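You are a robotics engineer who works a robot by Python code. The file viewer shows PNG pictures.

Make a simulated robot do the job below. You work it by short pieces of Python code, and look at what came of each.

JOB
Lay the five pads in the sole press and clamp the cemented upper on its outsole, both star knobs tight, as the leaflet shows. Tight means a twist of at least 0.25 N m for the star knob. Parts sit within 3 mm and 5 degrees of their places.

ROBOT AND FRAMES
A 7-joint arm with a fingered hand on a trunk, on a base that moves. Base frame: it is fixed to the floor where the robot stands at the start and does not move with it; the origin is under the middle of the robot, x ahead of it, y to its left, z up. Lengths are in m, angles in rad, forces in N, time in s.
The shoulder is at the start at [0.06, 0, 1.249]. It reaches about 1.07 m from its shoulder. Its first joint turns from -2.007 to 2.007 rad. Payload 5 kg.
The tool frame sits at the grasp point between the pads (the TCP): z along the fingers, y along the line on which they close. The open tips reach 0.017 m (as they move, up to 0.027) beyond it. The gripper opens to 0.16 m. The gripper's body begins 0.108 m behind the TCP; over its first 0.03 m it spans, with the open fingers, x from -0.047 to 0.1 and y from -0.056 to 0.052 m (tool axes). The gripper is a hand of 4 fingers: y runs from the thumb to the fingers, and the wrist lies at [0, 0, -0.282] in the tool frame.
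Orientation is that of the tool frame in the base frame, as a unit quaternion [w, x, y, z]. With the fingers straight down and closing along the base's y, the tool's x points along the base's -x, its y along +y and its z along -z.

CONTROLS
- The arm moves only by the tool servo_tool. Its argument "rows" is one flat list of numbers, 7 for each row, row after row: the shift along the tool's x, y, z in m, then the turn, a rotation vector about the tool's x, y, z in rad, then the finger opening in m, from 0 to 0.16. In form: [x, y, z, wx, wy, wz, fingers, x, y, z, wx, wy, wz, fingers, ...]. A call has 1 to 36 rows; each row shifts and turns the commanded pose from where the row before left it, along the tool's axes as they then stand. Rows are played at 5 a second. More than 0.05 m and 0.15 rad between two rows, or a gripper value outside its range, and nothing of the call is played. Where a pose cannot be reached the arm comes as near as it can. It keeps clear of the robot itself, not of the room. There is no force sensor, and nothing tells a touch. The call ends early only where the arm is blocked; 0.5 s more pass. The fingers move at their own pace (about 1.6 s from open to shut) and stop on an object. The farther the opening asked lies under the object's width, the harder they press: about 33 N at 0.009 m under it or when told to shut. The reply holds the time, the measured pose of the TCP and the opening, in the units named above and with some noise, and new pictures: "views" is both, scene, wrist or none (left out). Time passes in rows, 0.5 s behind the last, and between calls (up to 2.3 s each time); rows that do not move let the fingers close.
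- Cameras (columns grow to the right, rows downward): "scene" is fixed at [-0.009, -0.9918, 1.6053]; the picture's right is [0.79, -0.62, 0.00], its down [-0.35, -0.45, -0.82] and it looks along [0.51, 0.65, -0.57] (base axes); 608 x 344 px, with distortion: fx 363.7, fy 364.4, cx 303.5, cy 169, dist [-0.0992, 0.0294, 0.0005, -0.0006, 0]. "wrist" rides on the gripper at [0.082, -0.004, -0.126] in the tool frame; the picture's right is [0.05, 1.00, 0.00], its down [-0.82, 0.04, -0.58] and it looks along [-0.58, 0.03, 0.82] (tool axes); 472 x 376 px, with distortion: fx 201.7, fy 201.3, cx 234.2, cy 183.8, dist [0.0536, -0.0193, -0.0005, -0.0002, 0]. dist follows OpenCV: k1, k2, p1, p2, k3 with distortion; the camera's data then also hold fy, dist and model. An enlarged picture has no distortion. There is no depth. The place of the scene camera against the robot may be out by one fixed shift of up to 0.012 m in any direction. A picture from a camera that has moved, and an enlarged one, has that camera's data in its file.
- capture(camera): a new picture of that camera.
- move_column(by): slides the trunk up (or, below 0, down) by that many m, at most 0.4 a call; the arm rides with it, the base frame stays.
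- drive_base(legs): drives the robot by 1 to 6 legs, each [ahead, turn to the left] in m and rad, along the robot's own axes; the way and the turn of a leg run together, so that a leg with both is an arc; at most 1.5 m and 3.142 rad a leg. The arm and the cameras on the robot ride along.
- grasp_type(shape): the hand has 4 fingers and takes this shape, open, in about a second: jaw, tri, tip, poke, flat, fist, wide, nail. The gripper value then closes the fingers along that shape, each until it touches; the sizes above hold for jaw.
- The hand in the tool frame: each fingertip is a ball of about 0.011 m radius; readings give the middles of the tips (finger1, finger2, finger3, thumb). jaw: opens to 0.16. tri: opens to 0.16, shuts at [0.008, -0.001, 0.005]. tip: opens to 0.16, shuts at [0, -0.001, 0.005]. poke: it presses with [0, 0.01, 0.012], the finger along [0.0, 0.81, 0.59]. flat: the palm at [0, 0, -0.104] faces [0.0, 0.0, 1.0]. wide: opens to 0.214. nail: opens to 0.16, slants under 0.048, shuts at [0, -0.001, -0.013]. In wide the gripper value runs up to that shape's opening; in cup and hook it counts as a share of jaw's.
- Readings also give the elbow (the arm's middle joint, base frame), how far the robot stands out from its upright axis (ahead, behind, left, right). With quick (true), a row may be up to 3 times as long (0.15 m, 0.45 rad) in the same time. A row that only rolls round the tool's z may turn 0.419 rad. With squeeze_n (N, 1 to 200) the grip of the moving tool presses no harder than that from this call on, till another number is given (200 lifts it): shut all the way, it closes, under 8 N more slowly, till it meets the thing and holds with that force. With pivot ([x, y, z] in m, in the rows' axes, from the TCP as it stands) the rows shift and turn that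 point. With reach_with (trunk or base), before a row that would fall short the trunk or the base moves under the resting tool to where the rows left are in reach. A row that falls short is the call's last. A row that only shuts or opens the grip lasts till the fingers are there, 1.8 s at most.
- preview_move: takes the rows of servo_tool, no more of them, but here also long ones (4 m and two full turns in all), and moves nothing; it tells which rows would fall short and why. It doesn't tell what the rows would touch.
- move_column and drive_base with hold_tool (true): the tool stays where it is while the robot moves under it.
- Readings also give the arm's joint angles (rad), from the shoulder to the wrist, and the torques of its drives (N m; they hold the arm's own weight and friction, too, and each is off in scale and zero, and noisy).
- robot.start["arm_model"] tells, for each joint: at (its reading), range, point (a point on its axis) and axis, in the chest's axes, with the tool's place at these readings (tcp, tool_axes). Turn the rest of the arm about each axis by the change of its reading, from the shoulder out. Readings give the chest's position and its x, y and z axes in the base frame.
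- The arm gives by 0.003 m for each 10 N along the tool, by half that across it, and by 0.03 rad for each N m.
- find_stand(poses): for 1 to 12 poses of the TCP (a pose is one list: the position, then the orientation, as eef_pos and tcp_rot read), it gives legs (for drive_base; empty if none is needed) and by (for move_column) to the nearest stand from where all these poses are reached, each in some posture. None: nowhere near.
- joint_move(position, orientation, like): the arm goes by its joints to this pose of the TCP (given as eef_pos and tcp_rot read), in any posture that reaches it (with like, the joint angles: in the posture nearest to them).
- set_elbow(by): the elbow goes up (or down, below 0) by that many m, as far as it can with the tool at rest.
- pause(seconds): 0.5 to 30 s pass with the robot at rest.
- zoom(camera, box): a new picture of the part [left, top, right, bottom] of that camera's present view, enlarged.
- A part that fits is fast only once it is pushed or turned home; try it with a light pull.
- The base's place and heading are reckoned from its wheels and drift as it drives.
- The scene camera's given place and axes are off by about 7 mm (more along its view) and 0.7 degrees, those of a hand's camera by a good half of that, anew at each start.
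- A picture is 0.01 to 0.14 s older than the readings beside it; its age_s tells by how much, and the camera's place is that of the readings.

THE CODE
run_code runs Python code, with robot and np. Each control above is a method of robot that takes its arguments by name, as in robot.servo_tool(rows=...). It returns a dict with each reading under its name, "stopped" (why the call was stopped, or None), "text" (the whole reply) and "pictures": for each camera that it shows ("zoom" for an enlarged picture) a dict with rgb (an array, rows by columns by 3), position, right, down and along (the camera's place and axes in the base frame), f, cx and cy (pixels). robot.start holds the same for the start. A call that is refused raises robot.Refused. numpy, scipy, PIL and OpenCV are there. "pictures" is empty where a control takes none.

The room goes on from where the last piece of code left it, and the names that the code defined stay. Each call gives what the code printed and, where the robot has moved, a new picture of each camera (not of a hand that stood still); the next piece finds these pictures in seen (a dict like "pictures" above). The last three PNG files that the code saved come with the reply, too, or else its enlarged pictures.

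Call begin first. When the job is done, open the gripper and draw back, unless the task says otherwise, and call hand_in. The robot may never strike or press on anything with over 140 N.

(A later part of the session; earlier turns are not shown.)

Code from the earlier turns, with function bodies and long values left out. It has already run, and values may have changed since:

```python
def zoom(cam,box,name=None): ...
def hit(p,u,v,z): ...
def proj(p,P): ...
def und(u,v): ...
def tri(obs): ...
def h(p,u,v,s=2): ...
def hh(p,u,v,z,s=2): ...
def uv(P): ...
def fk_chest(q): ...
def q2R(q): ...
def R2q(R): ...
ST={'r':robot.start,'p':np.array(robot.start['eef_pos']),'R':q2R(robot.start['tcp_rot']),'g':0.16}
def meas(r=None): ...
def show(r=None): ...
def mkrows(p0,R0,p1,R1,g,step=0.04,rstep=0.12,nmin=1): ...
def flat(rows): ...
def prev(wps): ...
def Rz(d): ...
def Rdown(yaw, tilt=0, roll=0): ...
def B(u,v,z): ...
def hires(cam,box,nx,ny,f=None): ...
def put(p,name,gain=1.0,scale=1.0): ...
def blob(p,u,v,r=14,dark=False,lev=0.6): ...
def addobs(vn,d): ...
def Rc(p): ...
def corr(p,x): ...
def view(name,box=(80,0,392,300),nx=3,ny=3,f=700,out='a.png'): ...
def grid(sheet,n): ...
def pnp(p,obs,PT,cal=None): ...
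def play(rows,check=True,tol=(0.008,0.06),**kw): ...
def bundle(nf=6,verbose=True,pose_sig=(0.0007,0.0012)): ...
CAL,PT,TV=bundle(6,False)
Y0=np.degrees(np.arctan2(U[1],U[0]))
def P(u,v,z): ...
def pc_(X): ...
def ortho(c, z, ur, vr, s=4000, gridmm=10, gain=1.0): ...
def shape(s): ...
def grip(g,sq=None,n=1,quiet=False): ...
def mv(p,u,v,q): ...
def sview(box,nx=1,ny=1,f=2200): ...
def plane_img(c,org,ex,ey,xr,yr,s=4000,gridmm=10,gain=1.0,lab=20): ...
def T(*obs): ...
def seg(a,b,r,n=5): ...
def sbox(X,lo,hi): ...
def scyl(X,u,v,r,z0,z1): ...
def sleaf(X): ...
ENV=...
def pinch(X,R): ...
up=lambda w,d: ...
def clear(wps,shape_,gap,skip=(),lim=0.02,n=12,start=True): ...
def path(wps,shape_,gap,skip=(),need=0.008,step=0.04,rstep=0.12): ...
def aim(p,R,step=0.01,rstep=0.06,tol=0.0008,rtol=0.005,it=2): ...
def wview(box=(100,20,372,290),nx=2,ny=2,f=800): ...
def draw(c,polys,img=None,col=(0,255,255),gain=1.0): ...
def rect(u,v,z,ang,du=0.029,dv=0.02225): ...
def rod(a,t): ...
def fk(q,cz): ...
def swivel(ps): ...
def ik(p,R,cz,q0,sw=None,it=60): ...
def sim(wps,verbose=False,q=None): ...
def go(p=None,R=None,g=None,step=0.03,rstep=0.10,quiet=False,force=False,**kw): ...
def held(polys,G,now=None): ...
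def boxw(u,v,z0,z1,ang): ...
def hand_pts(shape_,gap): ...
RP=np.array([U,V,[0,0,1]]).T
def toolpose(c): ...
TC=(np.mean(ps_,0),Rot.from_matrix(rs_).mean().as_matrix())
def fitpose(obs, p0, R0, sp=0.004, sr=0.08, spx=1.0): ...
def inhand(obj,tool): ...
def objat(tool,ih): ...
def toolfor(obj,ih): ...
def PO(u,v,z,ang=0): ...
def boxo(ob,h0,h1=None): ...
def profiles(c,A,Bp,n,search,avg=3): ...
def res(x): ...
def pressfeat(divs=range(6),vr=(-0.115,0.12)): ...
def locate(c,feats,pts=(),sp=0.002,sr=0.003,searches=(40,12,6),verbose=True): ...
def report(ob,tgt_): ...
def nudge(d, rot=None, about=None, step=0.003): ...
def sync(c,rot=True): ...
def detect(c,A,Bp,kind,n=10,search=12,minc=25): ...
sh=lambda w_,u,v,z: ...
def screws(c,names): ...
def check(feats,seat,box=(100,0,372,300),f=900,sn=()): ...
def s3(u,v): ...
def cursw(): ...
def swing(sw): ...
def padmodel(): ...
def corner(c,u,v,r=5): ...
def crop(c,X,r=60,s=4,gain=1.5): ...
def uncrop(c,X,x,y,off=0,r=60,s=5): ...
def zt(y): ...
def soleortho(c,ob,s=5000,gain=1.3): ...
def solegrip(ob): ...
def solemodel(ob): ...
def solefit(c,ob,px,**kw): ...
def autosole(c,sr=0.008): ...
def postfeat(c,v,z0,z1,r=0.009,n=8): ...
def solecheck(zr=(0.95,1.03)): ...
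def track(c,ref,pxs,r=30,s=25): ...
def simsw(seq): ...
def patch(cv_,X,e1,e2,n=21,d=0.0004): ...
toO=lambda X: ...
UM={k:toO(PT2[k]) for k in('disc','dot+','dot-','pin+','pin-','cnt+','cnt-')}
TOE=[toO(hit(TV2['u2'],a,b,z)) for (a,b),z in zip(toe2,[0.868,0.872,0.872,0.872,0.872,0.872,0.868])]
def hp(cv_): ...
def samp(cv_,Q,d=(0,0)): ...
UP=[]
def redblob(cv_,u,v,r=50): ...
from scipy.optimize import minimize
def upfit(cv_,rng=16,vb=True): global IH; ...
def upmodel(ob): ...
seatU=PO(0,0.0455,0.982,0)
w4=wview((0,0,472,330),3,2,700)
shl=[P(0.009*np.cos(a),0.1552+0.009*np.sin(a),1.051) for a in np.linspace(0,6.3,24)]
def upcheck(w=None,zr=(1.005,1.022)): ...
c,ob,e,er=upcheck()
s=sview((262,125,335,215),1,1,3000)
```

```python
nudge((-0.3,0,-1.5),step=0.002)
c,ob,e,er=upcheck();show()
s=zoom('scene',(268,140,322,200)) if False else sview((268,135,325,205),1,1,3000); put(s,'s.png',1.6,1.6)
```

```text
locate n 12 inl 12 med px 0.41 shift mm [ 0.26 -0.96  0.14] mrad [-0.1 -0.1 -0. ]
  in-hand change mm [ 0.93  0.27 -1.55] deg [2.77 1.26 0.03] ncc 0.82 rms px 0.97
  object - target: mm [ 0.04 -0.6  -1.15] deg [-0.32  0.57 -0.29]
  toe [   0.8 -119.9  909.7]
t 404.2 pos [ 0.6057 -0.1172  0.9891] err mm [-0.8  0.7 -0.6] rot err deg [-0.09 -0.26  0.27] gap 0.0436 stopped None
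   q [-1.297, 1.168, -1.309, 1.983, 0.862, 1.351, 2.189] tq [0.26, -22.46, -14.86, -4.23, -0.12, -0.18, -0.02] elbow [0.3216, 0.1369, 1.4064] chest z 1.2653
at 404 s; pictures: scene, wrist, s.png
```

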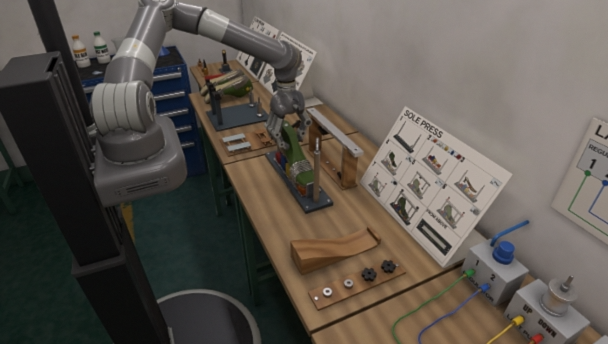

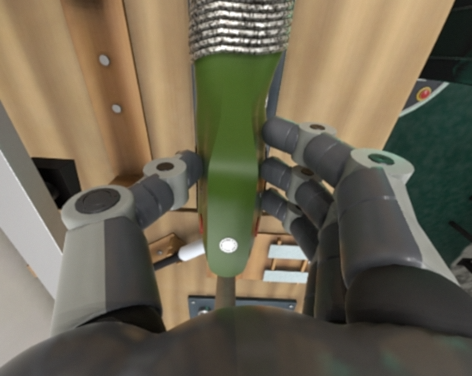

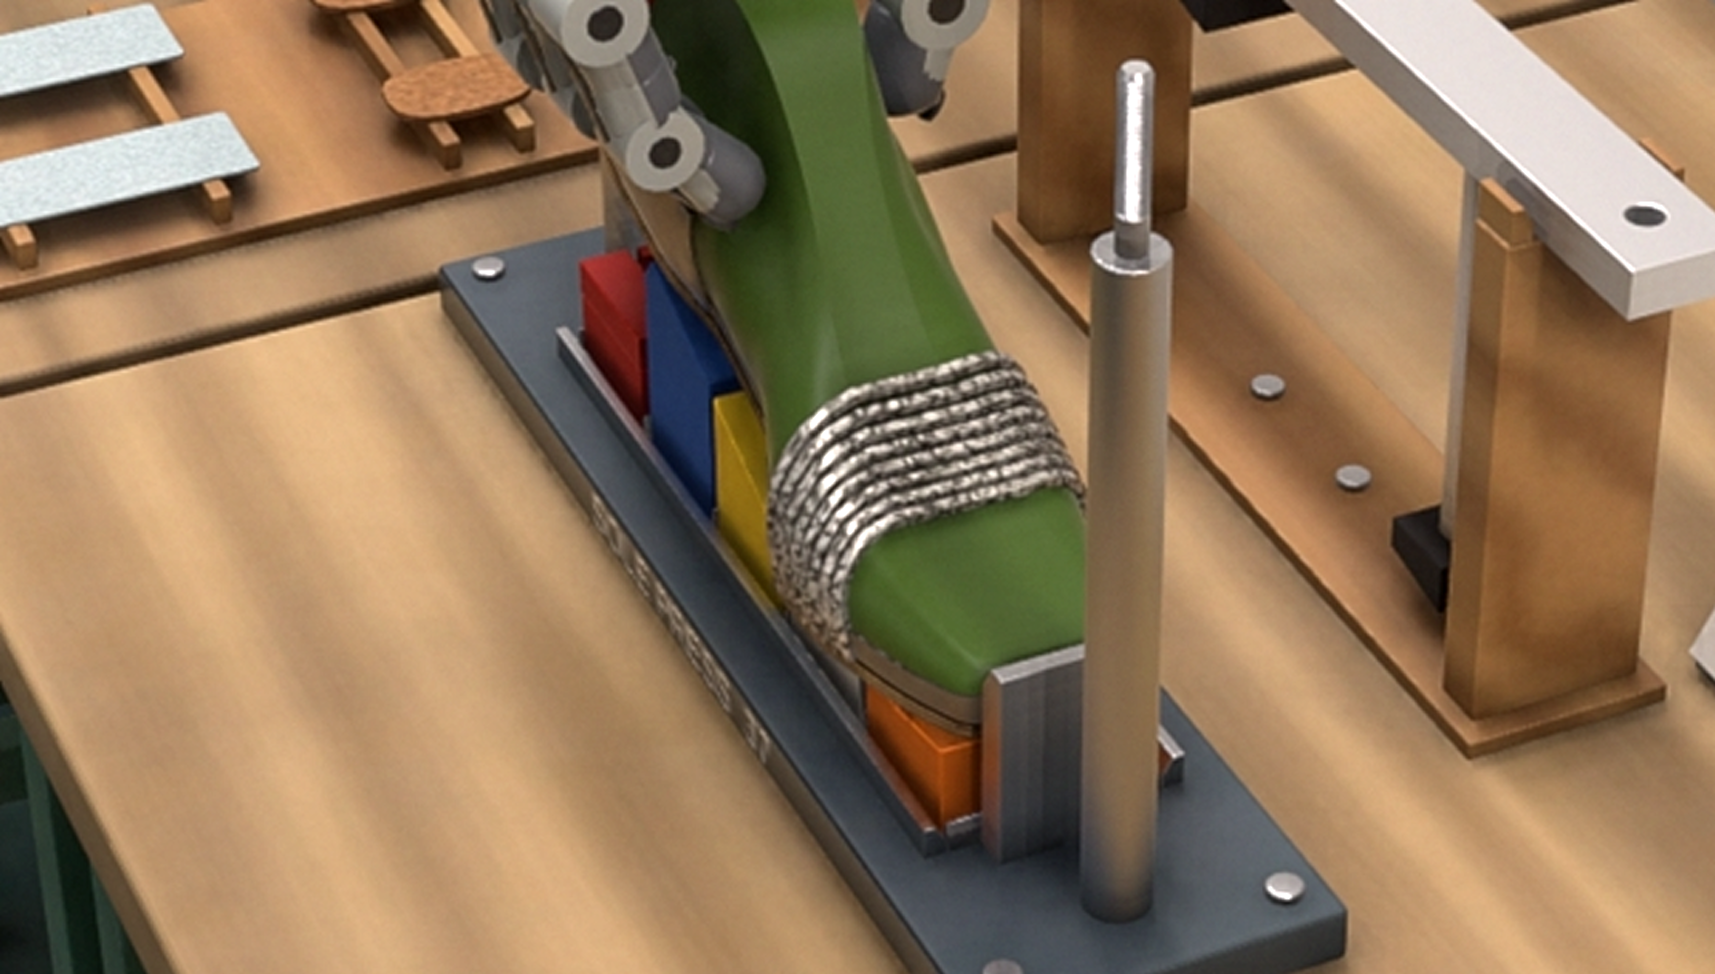

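```python
nudge((0,0,-1.5),step=0.002)
c,ob,e,er=upcheck();show()
s2=sview((268,135,325,205),1,1,3000); put(s2,'s.png',1.6,1.6)
print(track(s2,s,[(580,280),(560,400),(570,430),(440,200),(420,120)],r=20,s=10))
```

```text
locate n 12 inl 12 med px 0.37 shift mm [ 0.27 -0.98  0.17] mrad [-0.1 -0.  -0.2]
  in-hand change mm [ 0.9   0.16 -1.36] deg [2.99 1.23 0.06] ncc 0.83 rms px 0.97
  object - target: mm [ 0.28 -0.9  -1.38] deg [-0.06  0.52 -0.3 ]
  toe [   1.1 -119.9  908.8]
t 404.6 pos [ 0.6059 -0.1174  0.9887] err mm [-0.6  0.5  0.5] rot err deg [-0.02 -0.36  0.02] gap 0.0436 stopped None
   q [-1.295, 1.169, -1.307, 1.981, 0.864, 1.351, 2.189] tq [0.17, -21.21, -13.58, -4.68, 0.1, -0.15, 0.0] elbow [0.3216, 0.1369, 1.4064] chest z 1.2654
[(1, 1, 0.97), (8, 6, 0.65), (1, 1, 0.88), (1, 1, 0.94), (1, 1, 0.94)]
at 405 s; pictures: scene, wrist, s.png
```

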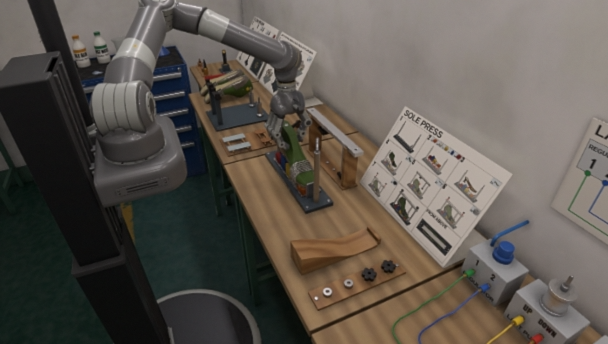

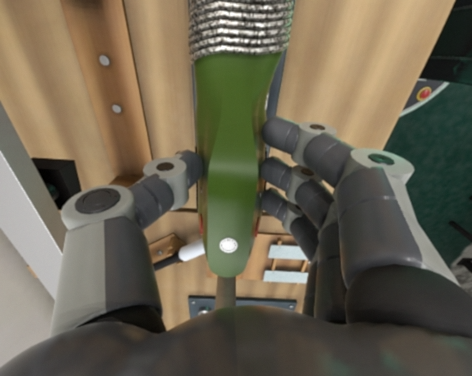

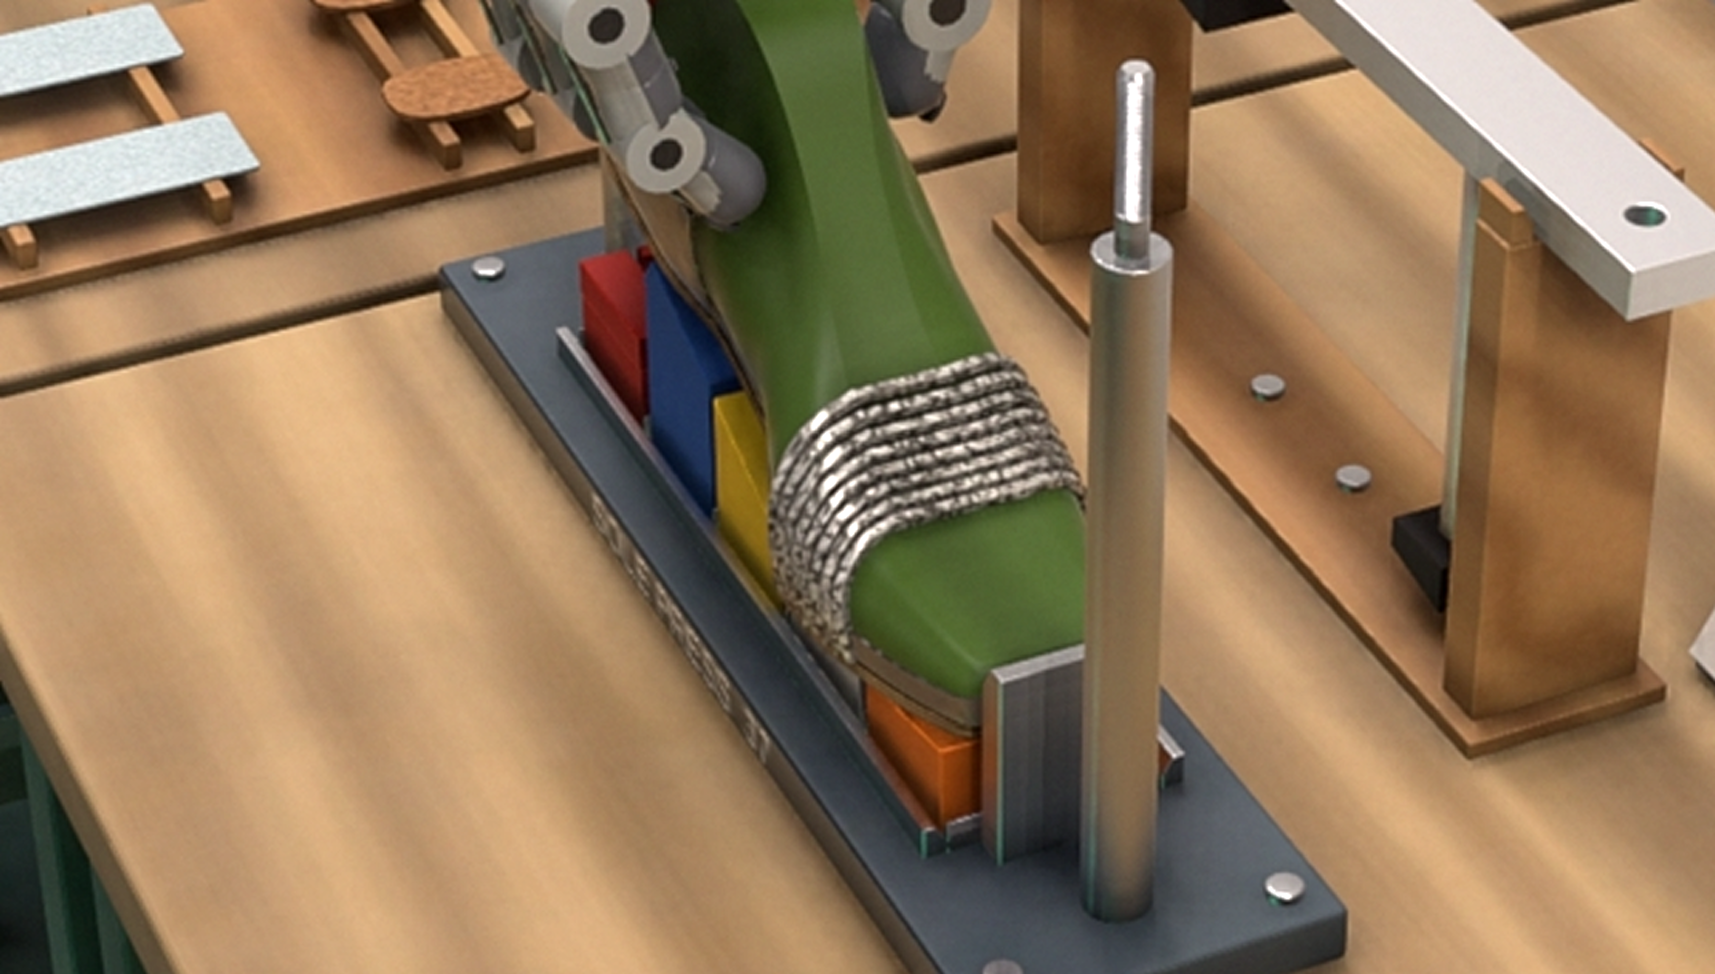

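```python
grip(0.0,sq=8,n=2);grip(0.056);grip(0.075)
c,ob,e,er=upcheck();show()
s3_=sview((268,135,325,205),1,1,3000); put(s3_,'s.png',1.6,1.6)
print(track(s3_,s2,[(580,280),(570,430)],r=20,s=10))
```

```text
gap 0.0438 tips [[0.0297, 0.0274, 0.0059], [0.0002, 0.03, 0.0056], [-0.031, 0.0327, 0.0046], [-0.0003, -0.0367, 0.0048]]
gap 0.0562 tips [[0.0303, 0.0384, 0.0054], [-0.0004, 0.0372, 0.0062], [-0.0303, 0.0385, 0.0065], [-0.0002, -0.0409, 0.0039]]
gap 0.0738 tips [[0.03, 0.0482, 0.0062], [0.0005, 0.0477, 0.0056], [-0.0302, 0.0482, 0.0053], [0.001, -0.0501, 0.0039]]
  locate n 12 inl 10 med px 0.52 shift mm [ 0.95 -1.34 -1.33] mrad [-0.2  0.4 -0.7]
  in-hand change mm [ 1.02  0.15 -0.04] deg [3.5  1.06 0.03] ncc 0.82 rms px 1.33
  object - target: mm [-0.1  -1.11 -1.85] deg [ 0.15  0.24 -0.31]
  toe [   1.  -119.8  907.7]
t 407.6 pos [ 0.6052 -0.1177  0.9864] err mm [-1.3  0.2 -1.8] rot err deg [-0.34 -0.32  0.18] gap 0.0738 stopped None
   q [-1.297, 1.173, -1.307, 1.983, 0.866, 1.349, 2.19] tq [0.09, -20.84, -12.93, -3.85, -0.13, -0.06, -0.07] elbow [0.3215, 0.1392, 1.4039] chest z 1.2653
[(0, 1, 0.98), (1, 1, 0.71)]
at 408 s; pictures: scene, wrist, s.png
```

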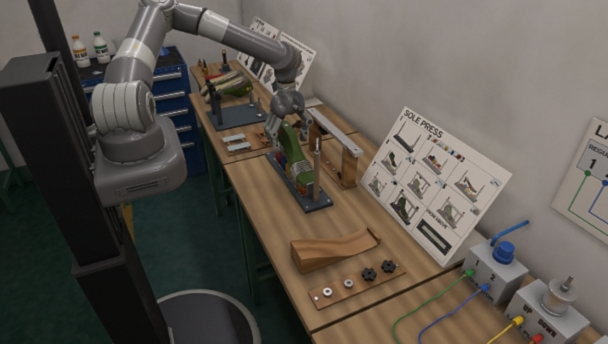

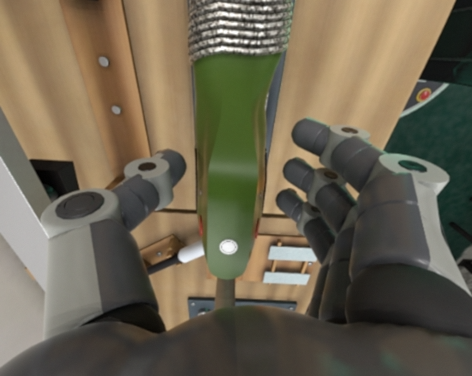

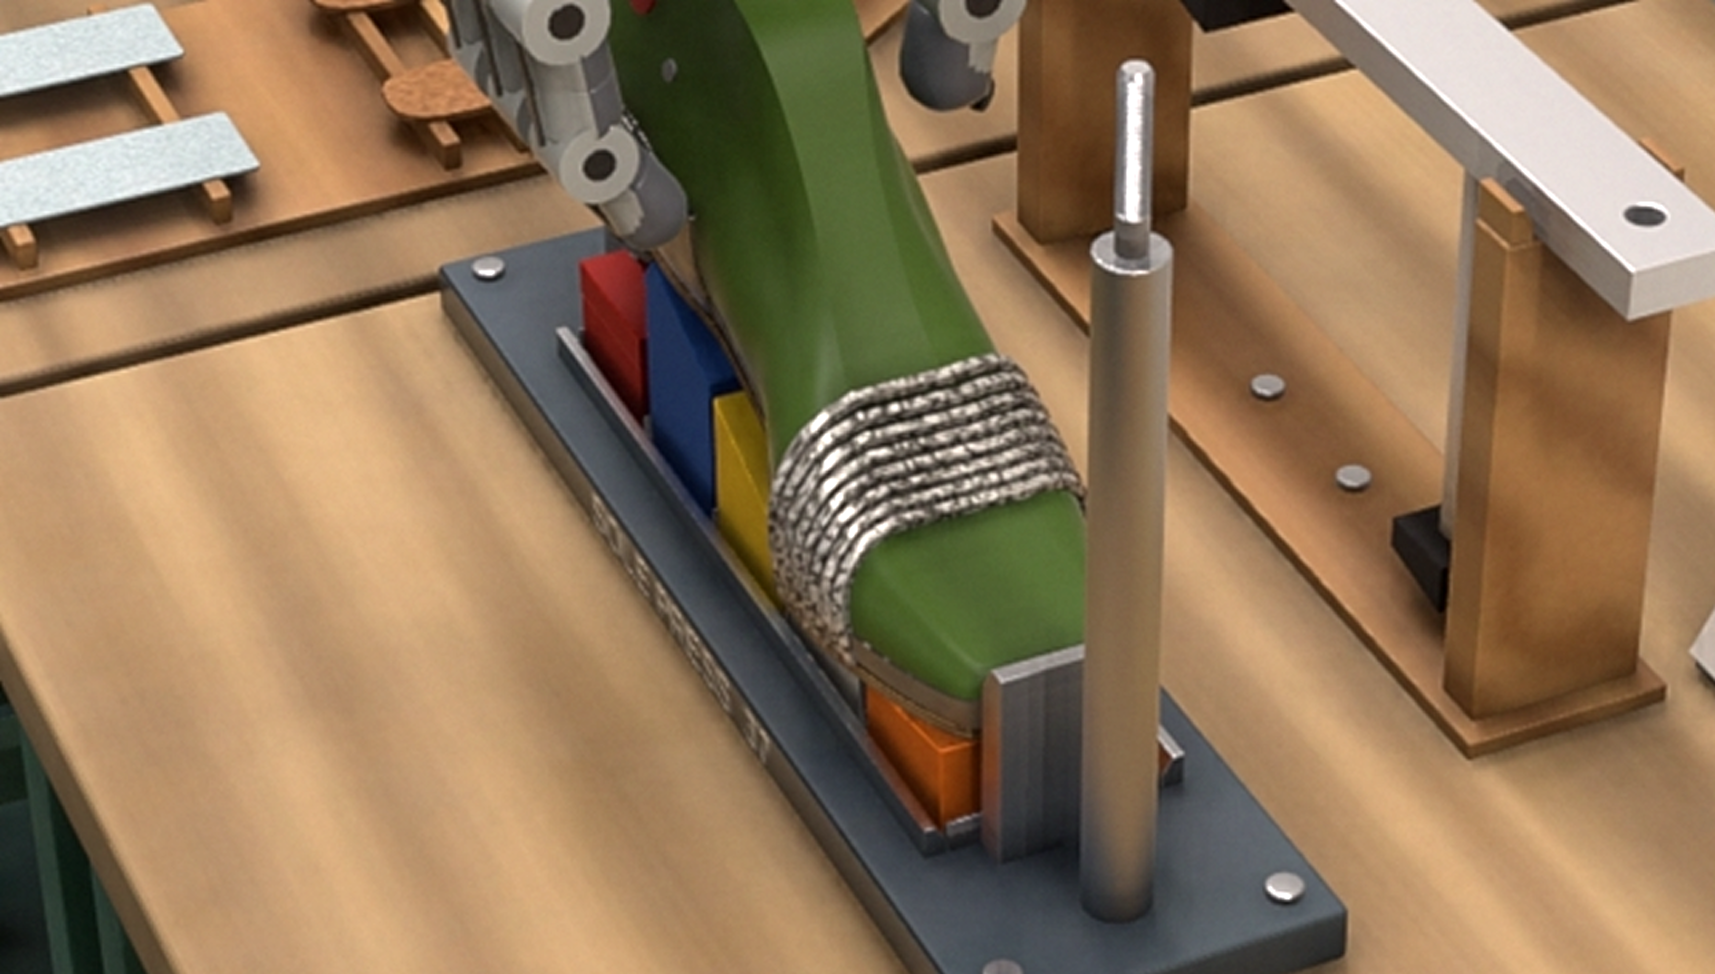

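```python
upP=ob;sync(c,rot=False)
ENV.pop('shoe');ENV['wedge']=lambda X:sbox(X,(-0.16,-0.394,0.85),(0.09,-0.32,0.917))
ENV['upper']=lambda X:np.minimum(sbox(X,(-0.032,0.0,0.9),(0.032,0.127,1.036)),sbox(X,(-0.038,-0.12,0.89),(0.038,0.0,0.96)))
go(ST['p']+[0,0,0.16],step=0.03,quiet=True)
V1=(P(-0.0,0.02,1.16),Rdown(Y0+90,-22))
V2=(P(-0.12,0.075,1.02),Rdown(Y0+90,-25,-30))
V2b=(P(-0.12,0.075,1.02),Rdown(Y0+90,-25,30))
for v_ in (V2,V2b): print(np.round(RP.T@v_[1][:,2],2),np.round(pc_(v_[0]+v_[1]@TC[0])*1000))
simsw([V1]);print(clear([V1],'jaw',0.15,lim=0.05))
go(*V1,g=0.15)
wt=wview((100,0,372,330),2,2,800);put(wt,'w.png',1.15)
```

```text
sync mm [-1.4 -0.  -3. ] deg [-0.24 -0.39  0.09]
[-0.5  -0.37 -0.78] [ -51.   48. 1152.]
[ 0.5  -0.37 -0.78] [-179.   50. 1157.]
   [  -0.   20. 1160.] [-1.43  1.1  -1.58  1.8   0.26  1.61  2.36] sw 68 margin [0.53 1.  ] q6 1.59
clear: {}
0.10393337905578687
t 410.6 pos [ 0.5996 -0.1405  1.1617] err mm [-1.7  1.6  1.7] rot err deg [-0.03  0.28  0.21] gap 0.1515 stopped None
   q [-1.429, 1.1, -1.583, 1.794, 0.253, 1.62, 2.353] tq [-0.48, -20.5, -13.57, -5.96, -0.65, -0.44, -0.08] elbow [0.278, 0.1494, 1.441] chest z 1.2653
   predicted [-1.43  1.1  -1.58  1.8   0.26  1.61  2.36]
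at 411 s; pictures: scene, wrist, w.png
```

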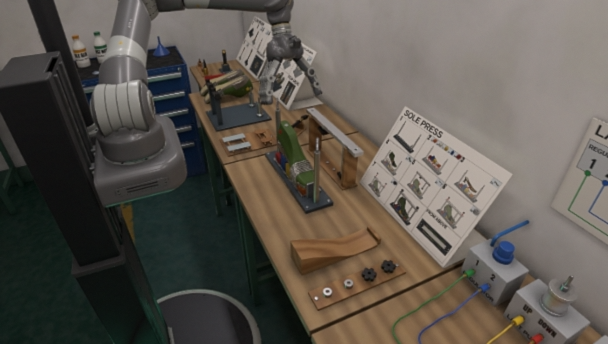

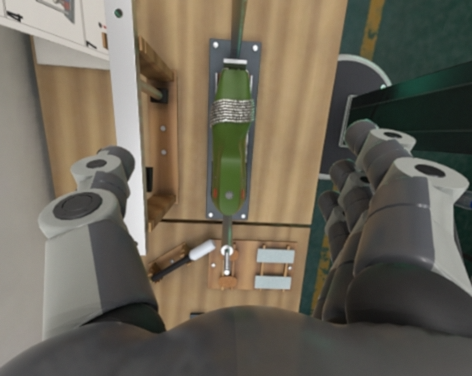

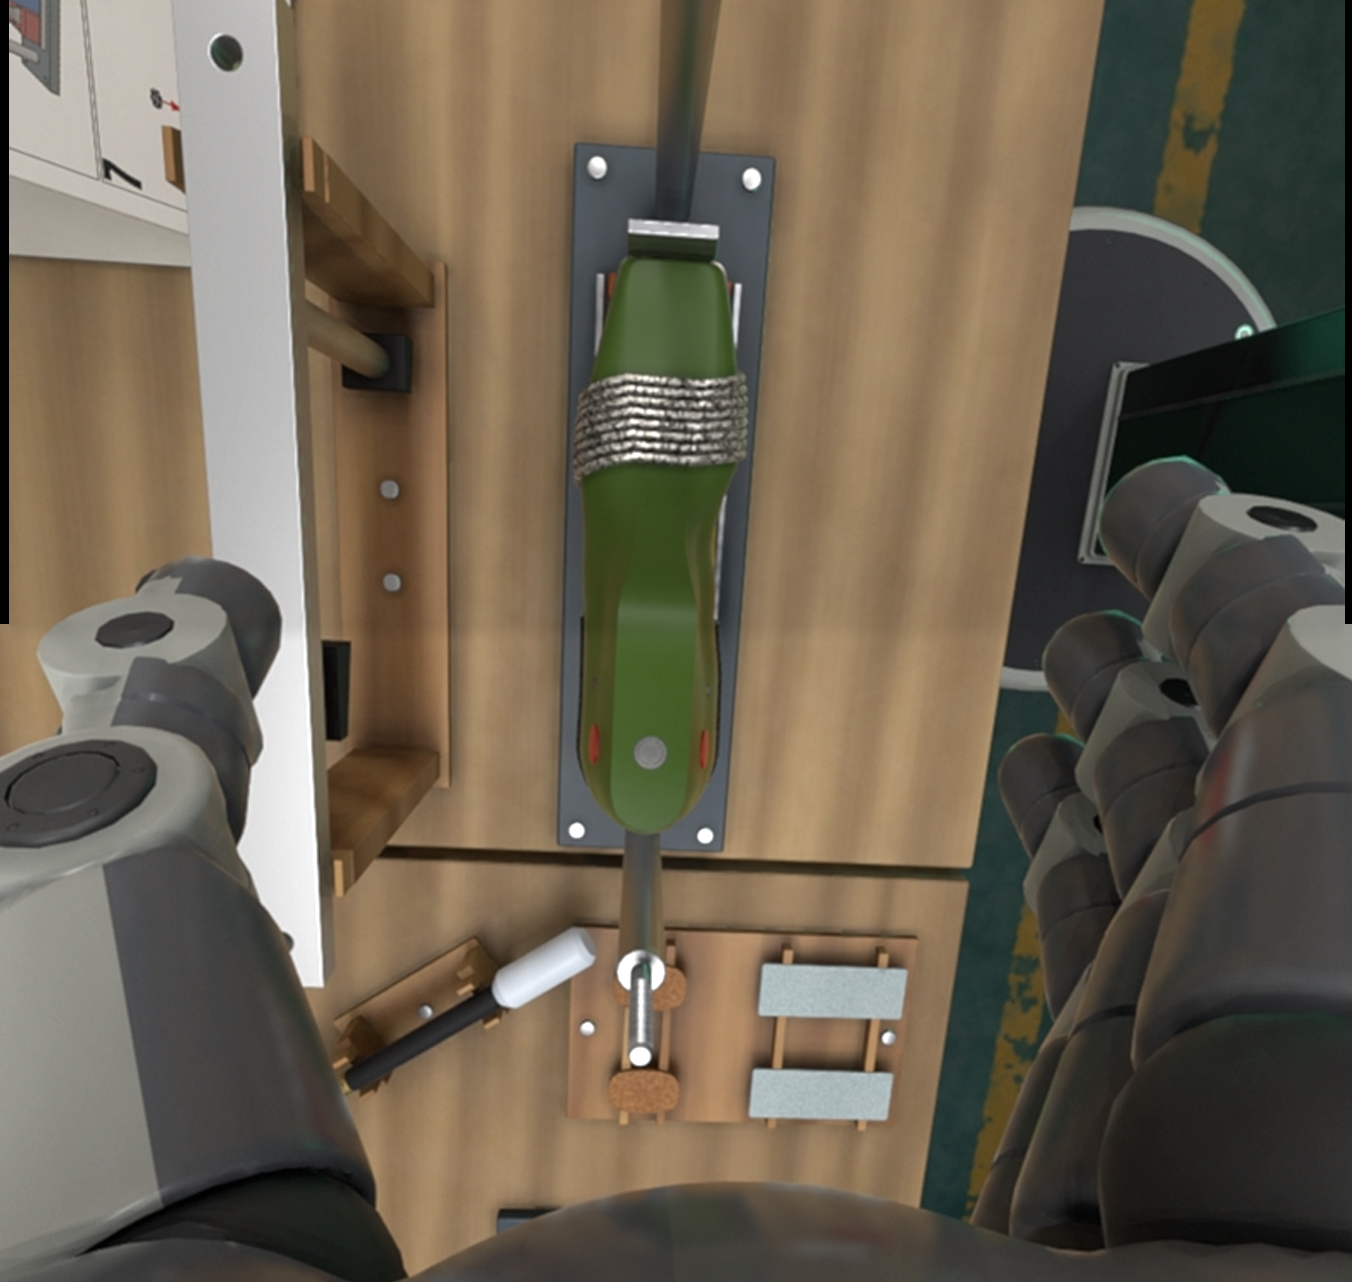

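```python
pts=screws(wt,['S1','S2','NB','NF','FB','FF']);ct=locate(wt,[],pts=pts,searches=(5,),sr=0.003);print([np.round(proj(ct,X)[0]-o,1) for X,o in pts])
print('disc',np.round(pc_(hit(ct,*blob(ct,650,752,r=28,lev=0.5),1.027))*1000,1),'model',np.round(pc_(upP[0]+upP[1]@UM['disc'])*1000,1))
print('HN',np.round(pc_(hit(ct,226,52,1.013))*1000,1),'TF',np.round(pc_(hit(ct,639.5,1055.5,1.0975))*1000,1))
TV['t1']=ct
for cand in [(P(-0.13,0.15,1.02),Rdown(Y0+90,-22,30)),(P(-0.14,0.17,1.0),Rdown(Y0+100,-25,35)),(P(-0.15,0.12,0.99),Rdown(Y0+90,-25,25))]:
    mid=up(cand,0.14);simsw([mid,cand]);print(clear([mid,cand],'jaw',0.10,lim=0.05),np.round(pc_(cand[0]+cand[1]@TC[0])*1000))
```

```text
locate n 0 inl 1 med px 0.00 shift mm [ 1.3  -0.64  0.16] mrad [-1.1 -1.4  0.5]
[array([0.1, 0.2]), array([-0.2,  0.2]), array([ 0.1, -0.1]), array([-0.1, -0.1]), array([ 0. , -0.2]), array([-0.1, -0.1])]
disc [   0.1   79.3 1027. ] model [   0.1   78.3 1026.9]
HN [ 145.3 -140.5 1013. ] TF [  -0.3  154.9 1097.5]
   [-130.  150. 1160.] [-2.2   1.44 -1.83  2.22  0.6   1.34  2.64] sw 89 margin [-0.24  1.  ] q6 1.34
   [-130.  150. 1020.] [-2.21  1.64 -1.55  2.27  0.96  1.23  2.71] sw 93 margin [-0.25  1.  ] q6 1.23
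clear: {'upper': (42.5, 'thumb', 1, 1.0)}
0.042450329235790826 [-189.  118. 1156.]
   [-140.  170. 1140.] [-2.33  1.49 -1.78  2.32  0.77  1.16  2.58] sw 90 margin [-0.38  1.  ] q6 1.16
   [-140.  170. 1000.] [-2.35  1.69 -1.46  2.33  1.14  1.05  2.66] sw 94 margin [-0.39  1.  ] q6 1.05
clear: {}
0.06455274782764298 [-203.  131. 1132.]
   [-150.  120. 1130.] [-2.2   1.43 -1.78  2.27  0.57  1.36  2.63] sw 87 margin [-0.25  1.  ] q6 1.36
   [-150.  120.  990.] [-2.2   1.63 -1.47  2.3   0.94  1.25  2.69] sw 91 margin [-0.25  1.  ] q6 1.25
clear: {'upper': (47.7, 'thumb', 1, 0.91)}
0.04772326148119285 [-199.   97. 1131.]
at 411 s; pictures: none, as the robot has not moved
```

```python
print(cursw(),np.round(pc_(fk(np.array(ST['r']['joint angles']),ST['r']['chest position'][2])[3][0])*1000))
for cand in [(P(-0.12,0.07,1.0),Rdown(Y0+90,-20,20)),(P(-0.13,0.10,0.99),Rdown(Y0+105,-20,15))]:
    mid=up(cand,0.16);simsw([mid,cand]);print(clear([mid,cand],'jaw',0.08,lim=0.05),np.round(pc_(cand[0]+cand[1]@TC[0])*1000))
```

```text
68.56447757411868 [-472. -104. 1165.]
   [-120.   70. 1160.] [-2.05  1.26 -1.85  2.29  0.54  1.34  2.47] sw 79 margin [-0.1  1. ] q6 1.34
   [-120.   70. 1000.] [-2.    1.45 -1.48  2.37  1.03  1.14  2.48] sw 82 margin [-0.09  1.  ] q6 1.14
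clear: {'upper': (25.3, 'thumb', 1, 0.91)}
0.025298056835437076 [-159.   36. 1142.]
   [-130.  100. 1150.] [-2.11  1.17 -1.81  2.29  0.56  1.28  2.32] sw 73 margin [-0.15  1.  ] q6 1.28
   [-130.  100.  990.] [-2.02  1.34 -1.42  2.36  1.06  1.05  2.3 ] sw 75 margin [-0.14  1.  ] q6 1.05
clear: {'upper': (36.9, 'thumb', 1, 0.82)}
0.03687764078557346 [-148.   61. 1135.]
at 411 s; pictures: none, as the robot has not moved
```

```python
s=sview((266,120,322,200),1,2,2300);a=np.clip((s['rgb']/255.)**0.7*300,0,255).astype(np.uint8);print(a.shape)
put(a,'s.png',1,2.2)
```

```text
(531, 489, 3)
at 411 s; pictures: s.png
```

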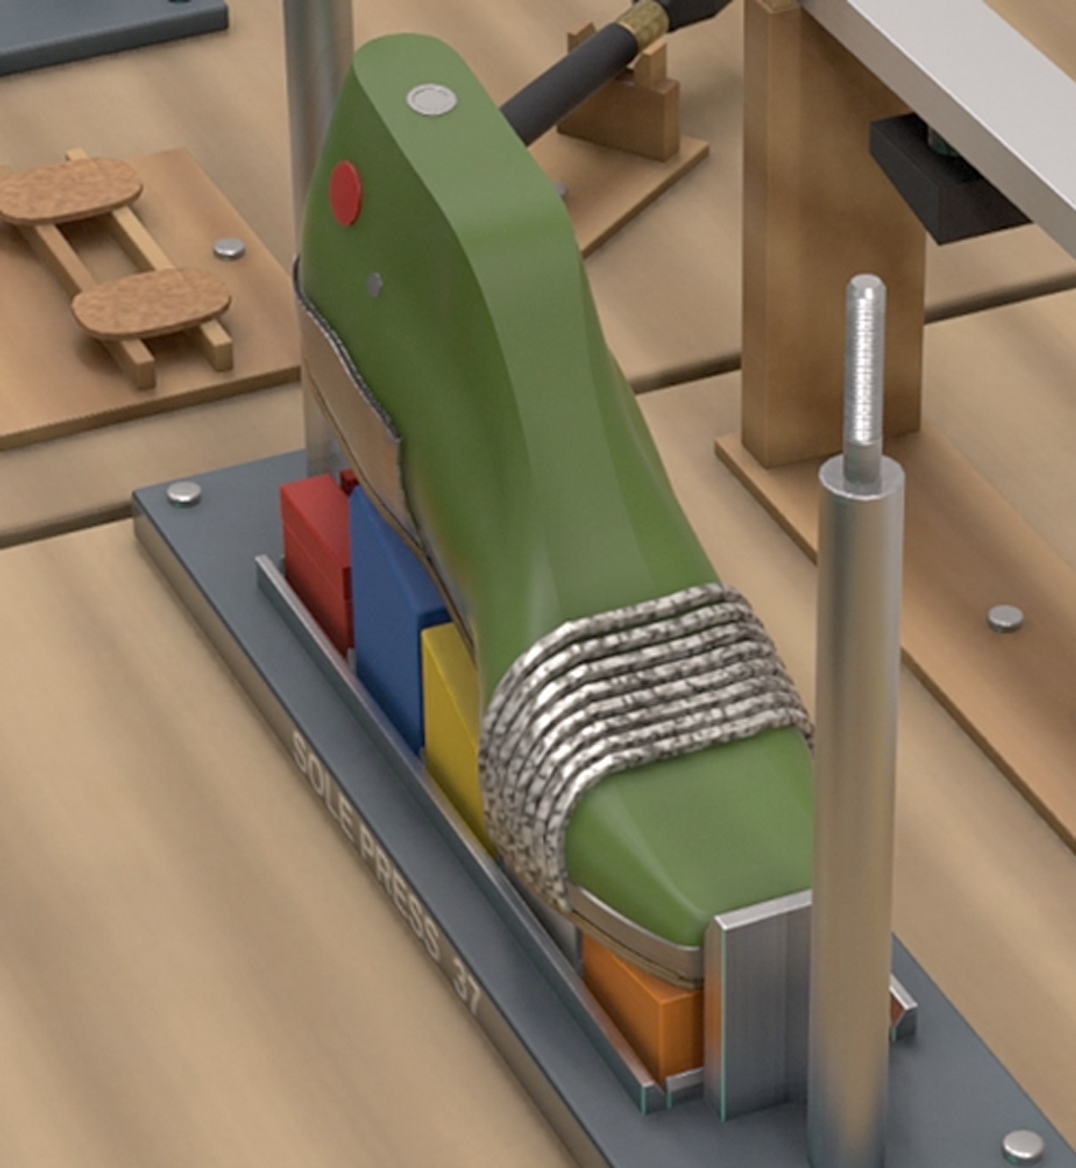

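```python
GB=pinch(P(0.1453,0.007,1.0045),Rdown(Y0+90,0))
GBp=sh(GB,-0.1453,-0.0151,0.056)
simsw([up(GB,0.13),GB,up(GB,0.125),up(GBp,0.07),GBp])
print(clear([up(GB,0.13),GB],'jaw',0.06,skip=('bridge',),lim=0.05));print(clear([up(GBp,0.07),GBp],'jaw',0.06,skip=('bridge',),lim=0.05,start=False))
go(*up(GB,0.13),g=0.065,quiet=True);go(*up(GB,0.035),step=0.02)
wb=wview((20,0,452,330),3,2,700);put(wb,'w.png',1.1)
```

```text
[ 145.    7. 1139.] [-0.89  1.03 -1.31  1.41  0.47  1.72  2.2 ] sw 59 margin [0.6 1. ] q6 1.62
   [ 145.    7. 1009.] [-0.88  1.21 -1.22  1.49  0.72  1.51  2.21] sw 61 margin [0.79 7.  ] q6 1.51
   [ 145.    7. 1134.] [-0.89  1.04 -1.31  1.42  0.48  1.71  2.2 ] sw 59 margin [0.79 7.  ] q6 1.54
   [  -1.   -8. 1135.] [-1.26  0.88 -1.49  1.95  0.49  1.52  2.13] sw 54 margin [0.62 4.  ] q6 1.52
   [  -1.   -8. 1065.] [-1.22  0.98 -1.39  2.    0.67  1.41  2.1 ] sw 56 margin [0.56 4.  ] q6 1.41
clear: {'upper': (39.4, 'f2', 1, 1.0)}
0.03943349579598801
clear: {'upper': (14.0, 'f3', 1, 1.0)}
0.01397779013443735
t 413.7 pos [ 0.7397 -0.1858  1.0472] err mm [0.1 1.2 2.9] rot err deg [-0.02 -0.16  0.17] gap 0.0655 stopped None
   q [-0.894, 1.148, -1.243, 1.48, 0.646, 1.559, 2.215] tq [-0.49, -26.58, -12.62, -5.83, 0.06, -0.02, -0.07] elbow [0.4182, 0.0294, 1.41] chest z 1.2653
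   predicted [-0.89  1.16 -1.25  1.48  0.65  1.57  2.21]
at 414 s; pictures: scene, wrist, w.png
```

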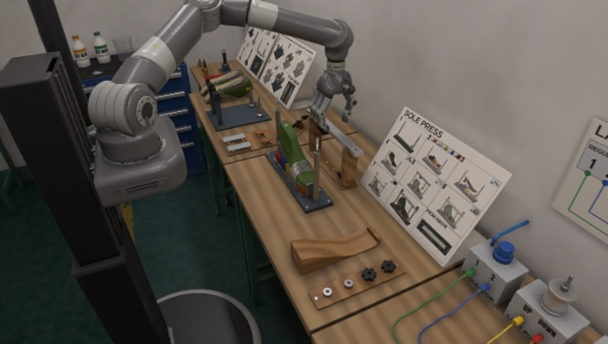

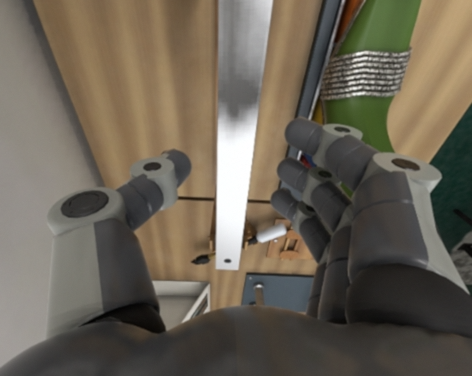

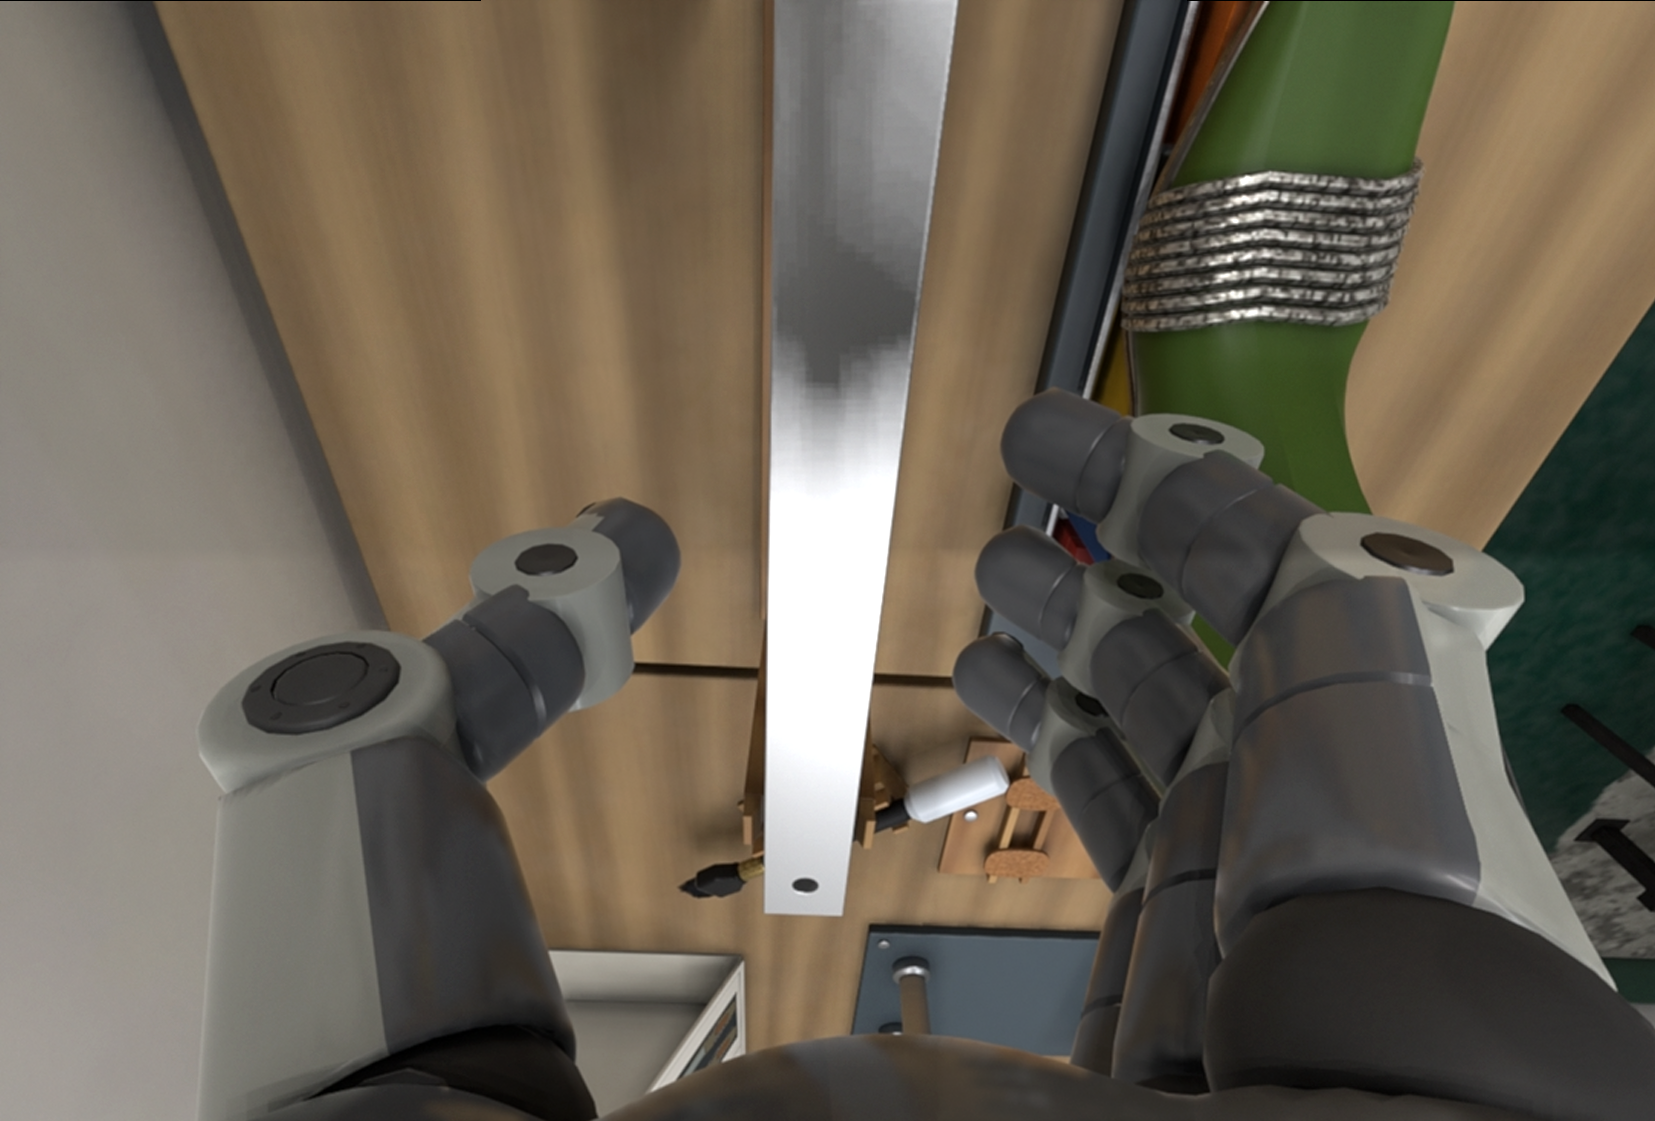

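```python
brS=(P(0.1453,0.0151,1.013),RP.copy())   # bridge frame: middle of the two holes, top face
def brpt(ob,x,y,z=0): return ob[0]+ob[1]@np.array([x,y,z])
def barfeat(ob,y0=-0.09,y1=0.11): return [(brpt(ob,s*0.016,y0),brpt(ob,s*0.016,y1),'edge',16) for s in(-1,1)]
def darkblob(cv_,u,v,rx=22,ry=14):
    u,v=int(round(u)),int(round(v));a=cv_['rgb'][v-ry:v+ry+1,u-rx:u+rx+1].astype(float).mean(2);hi=np.percentile(a,85);lo=a.min()
    m=np.clip((hi-a)/(hi-lo)*2.5-0.5,0,1);ys,xs=np.mgrid[:a.shape[0],:a.shape[1]];return np.array([(m*xs).sum()/m.sum()+u-rx,(m*ys).sum()/m.sum()+v-ry])
o=darkblob(wb,805,885);print(o,proj(wb,PT['HF']))
def wrapobs(cv_,ob,idx=(0,1,2,3,5,6,7),rng=8):
    out=[]
    for i in idx:
        Xo,Qo,a=UP[i];Q=ob[0]+Qo@ob[1].T
        b=max((a@samp(cv_,Q,(dx,dy)),dx,dy) for dx in range(-rng,rng+1) for dy in range(-rng,rng+1))
        r_=minimize(lambda d:-a@samp(cv_,Q,d),b[1:],method='Nelder-Mead',options=dict(xatol=0.05,initial_simplex=np.array(b[1:])+np.array([[0,0],[.6,0],[0,.6]])))
        X=ob[0]+ob[1]@Xo
        if -r_.fun>0.6: out.append((X,proj(cv_,X)[0]+r_.x,i))
    return out
# refine the upper's pose with the top view
wo=wrapobs(ct,upP,range(8));print([np.round(o_-proj(ct,X)[0],1) for X,o_,i in wo])
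upP=fitpose([(ct,UP[i][0],o_) for X,o_,i in wo]+[(ct,UM['disc'],np.array(blob(ct,650,752,r=28,lev=0.5)))]*3,*upP,sp=0.001,sr=0.005);report(upP,seatU)
wo=wrapobs(wb,upP);print([np.round(o_-proj(wb,X)[0],1) for X,o_,i in wo])
cb=locate(wb,barfeat(brS),pts=[(PT['HF'],o)]+[(X,o_) for X,o_,i in wo[:3]],searches=(12,6),sr=0.002);print(proj(cb,PT['HF'])[0]-o,[np.round(o_-proj(cb,X)[0],1) for X,o_,i in wo])
sync(cb,rot=False)
```

```text
[804.9825 884.8109] [[800.9657 884.628 ]]
[array([ 0.1, -0.7]), array([ 0.8, -1. ]), array([ 0.5, -1. ]), array([ 0.4, -0.5]), array([ 0.8, -0.5]), array([ 0.1, -0.9]), array([ 0.5, -1.1]), array([ 0.5, -0.8])]
  fit shift(press) mm [-0.1  0.2  1.3] rot deg [-0.43 -0.   -0.05] res px [ 0.1  0.2 -0.5  0.5 -0.1  0.4  0.2  0.  -0.1 -0.   0.1  0.1 -0.   0.3  0.2  0.1  0.  -0.5  0.  -0.5  0.  -0.5]
  object - target: mm [-0.18 -0.87 -0.52] deg [-0.27  0.23 -0.36]
[array([0.6, 2. ]), array([0.5, 1.8]), array([0.5, 2. ]), array([-0.4,  1.9]), array([0.4, 2.3]), array([0.1, 2.1]), array([-0.6,  2.3])]
  locate n 32 inl 29 med px 0.39 shift mm [ 1.1  -0.76  1.2 ] mrad [-1.   0.2 -1.9]
[-0.1335 -0.8164] [array([-0.2, -0. ]), array([-0.1, -0.3]), array([ 0.2, -0. ]), array([-0.5,  0. ]), array([-0.3, -0.1]), array([-0.2, -0.2]), array([-0.5,  0.2])]
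  sync mm [0.8 2.  2.6] deg [-0.07 -0.13  0.18]
at 414 s; pictures: none, as the robot has not moved
```

```python
go(*GB,step=0.01,quiet=True)
sB0=sview((285,95,375,175),1,1,2400)
wb0=wview((150,0,330,330),1,2,700)
grip(0.042,sq=8);grip(0.0,sq=8,n=2);grip(0.0,sq=33,n=3);show()
wb1=wview((20,0,452,330),3,2,700);put(wb1,'w.png',1.1)
sB1=sview((285,95,375,175),1,1,2400);put(sB1,'s.png',1.3)
hn=proj(sB0,PT['HN'])[0];print(hn,darkblob(sB0,*hn),darkblob(sB1,*hn))
hf=proj(wb0,PT['HF'])[0];print(hf,darkblob(wb0,*hf,24,10)-[wb0['cx'],wb0['cy']]);hf=proj(wb1,PT['HF'])[0];print(darkblob(wb1,*hf,24,10)-[wb1['cx'],wb1['cy']])
```

```text
gap 0.0419 tips [[0.0305, 0.0324, 0.0063], [0.0001, 0.0315, 0.0065], [-0.0299, 0.0333, 0.0063], [0.0004, -0.0316, 0.0034]]
gap 0.0295 tips [[0.0303, 0.0249, 0.0059], [0.0007, 0.0247, 0.0064], [-0.0302, 0.0253, 0.0056], [-0.0002, -0.0268, 0.0045]]
gap 0.0285 tips [[0.0298, 0.0235, 0.0057], [-0.0008, 0.0236, 0.0059], [-0.0307, 0.0246, 0.0064], [0.0, -0.0252, 0.0031]]
t 418.7 pos [ 0.7393 -0.1871  1.0089] err mm [-0.3 -0.1 -0.4] rot err deg [ 0.07 -0.09  0.17] gap 0.0285 stopped None
   q [-0.885, 1.204, -1.223, 1.494, 0.721, 1.517, 2.204] tq [0.05, -26.54, -13.22, -4.97, -0.14, 0.17, 0.02] elbow [0.4253, 0.0334, 1.3915] chest z 1.2631
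[659.4033 375.9324] [659.6704 375.6827] [659.4277 375.7709]
[312.6152 987.3738] [-28.2471 367.4642]
[-26.9837 368.21  ]
at 419 s; pictures: scene, wrist, w.png, s.png
```

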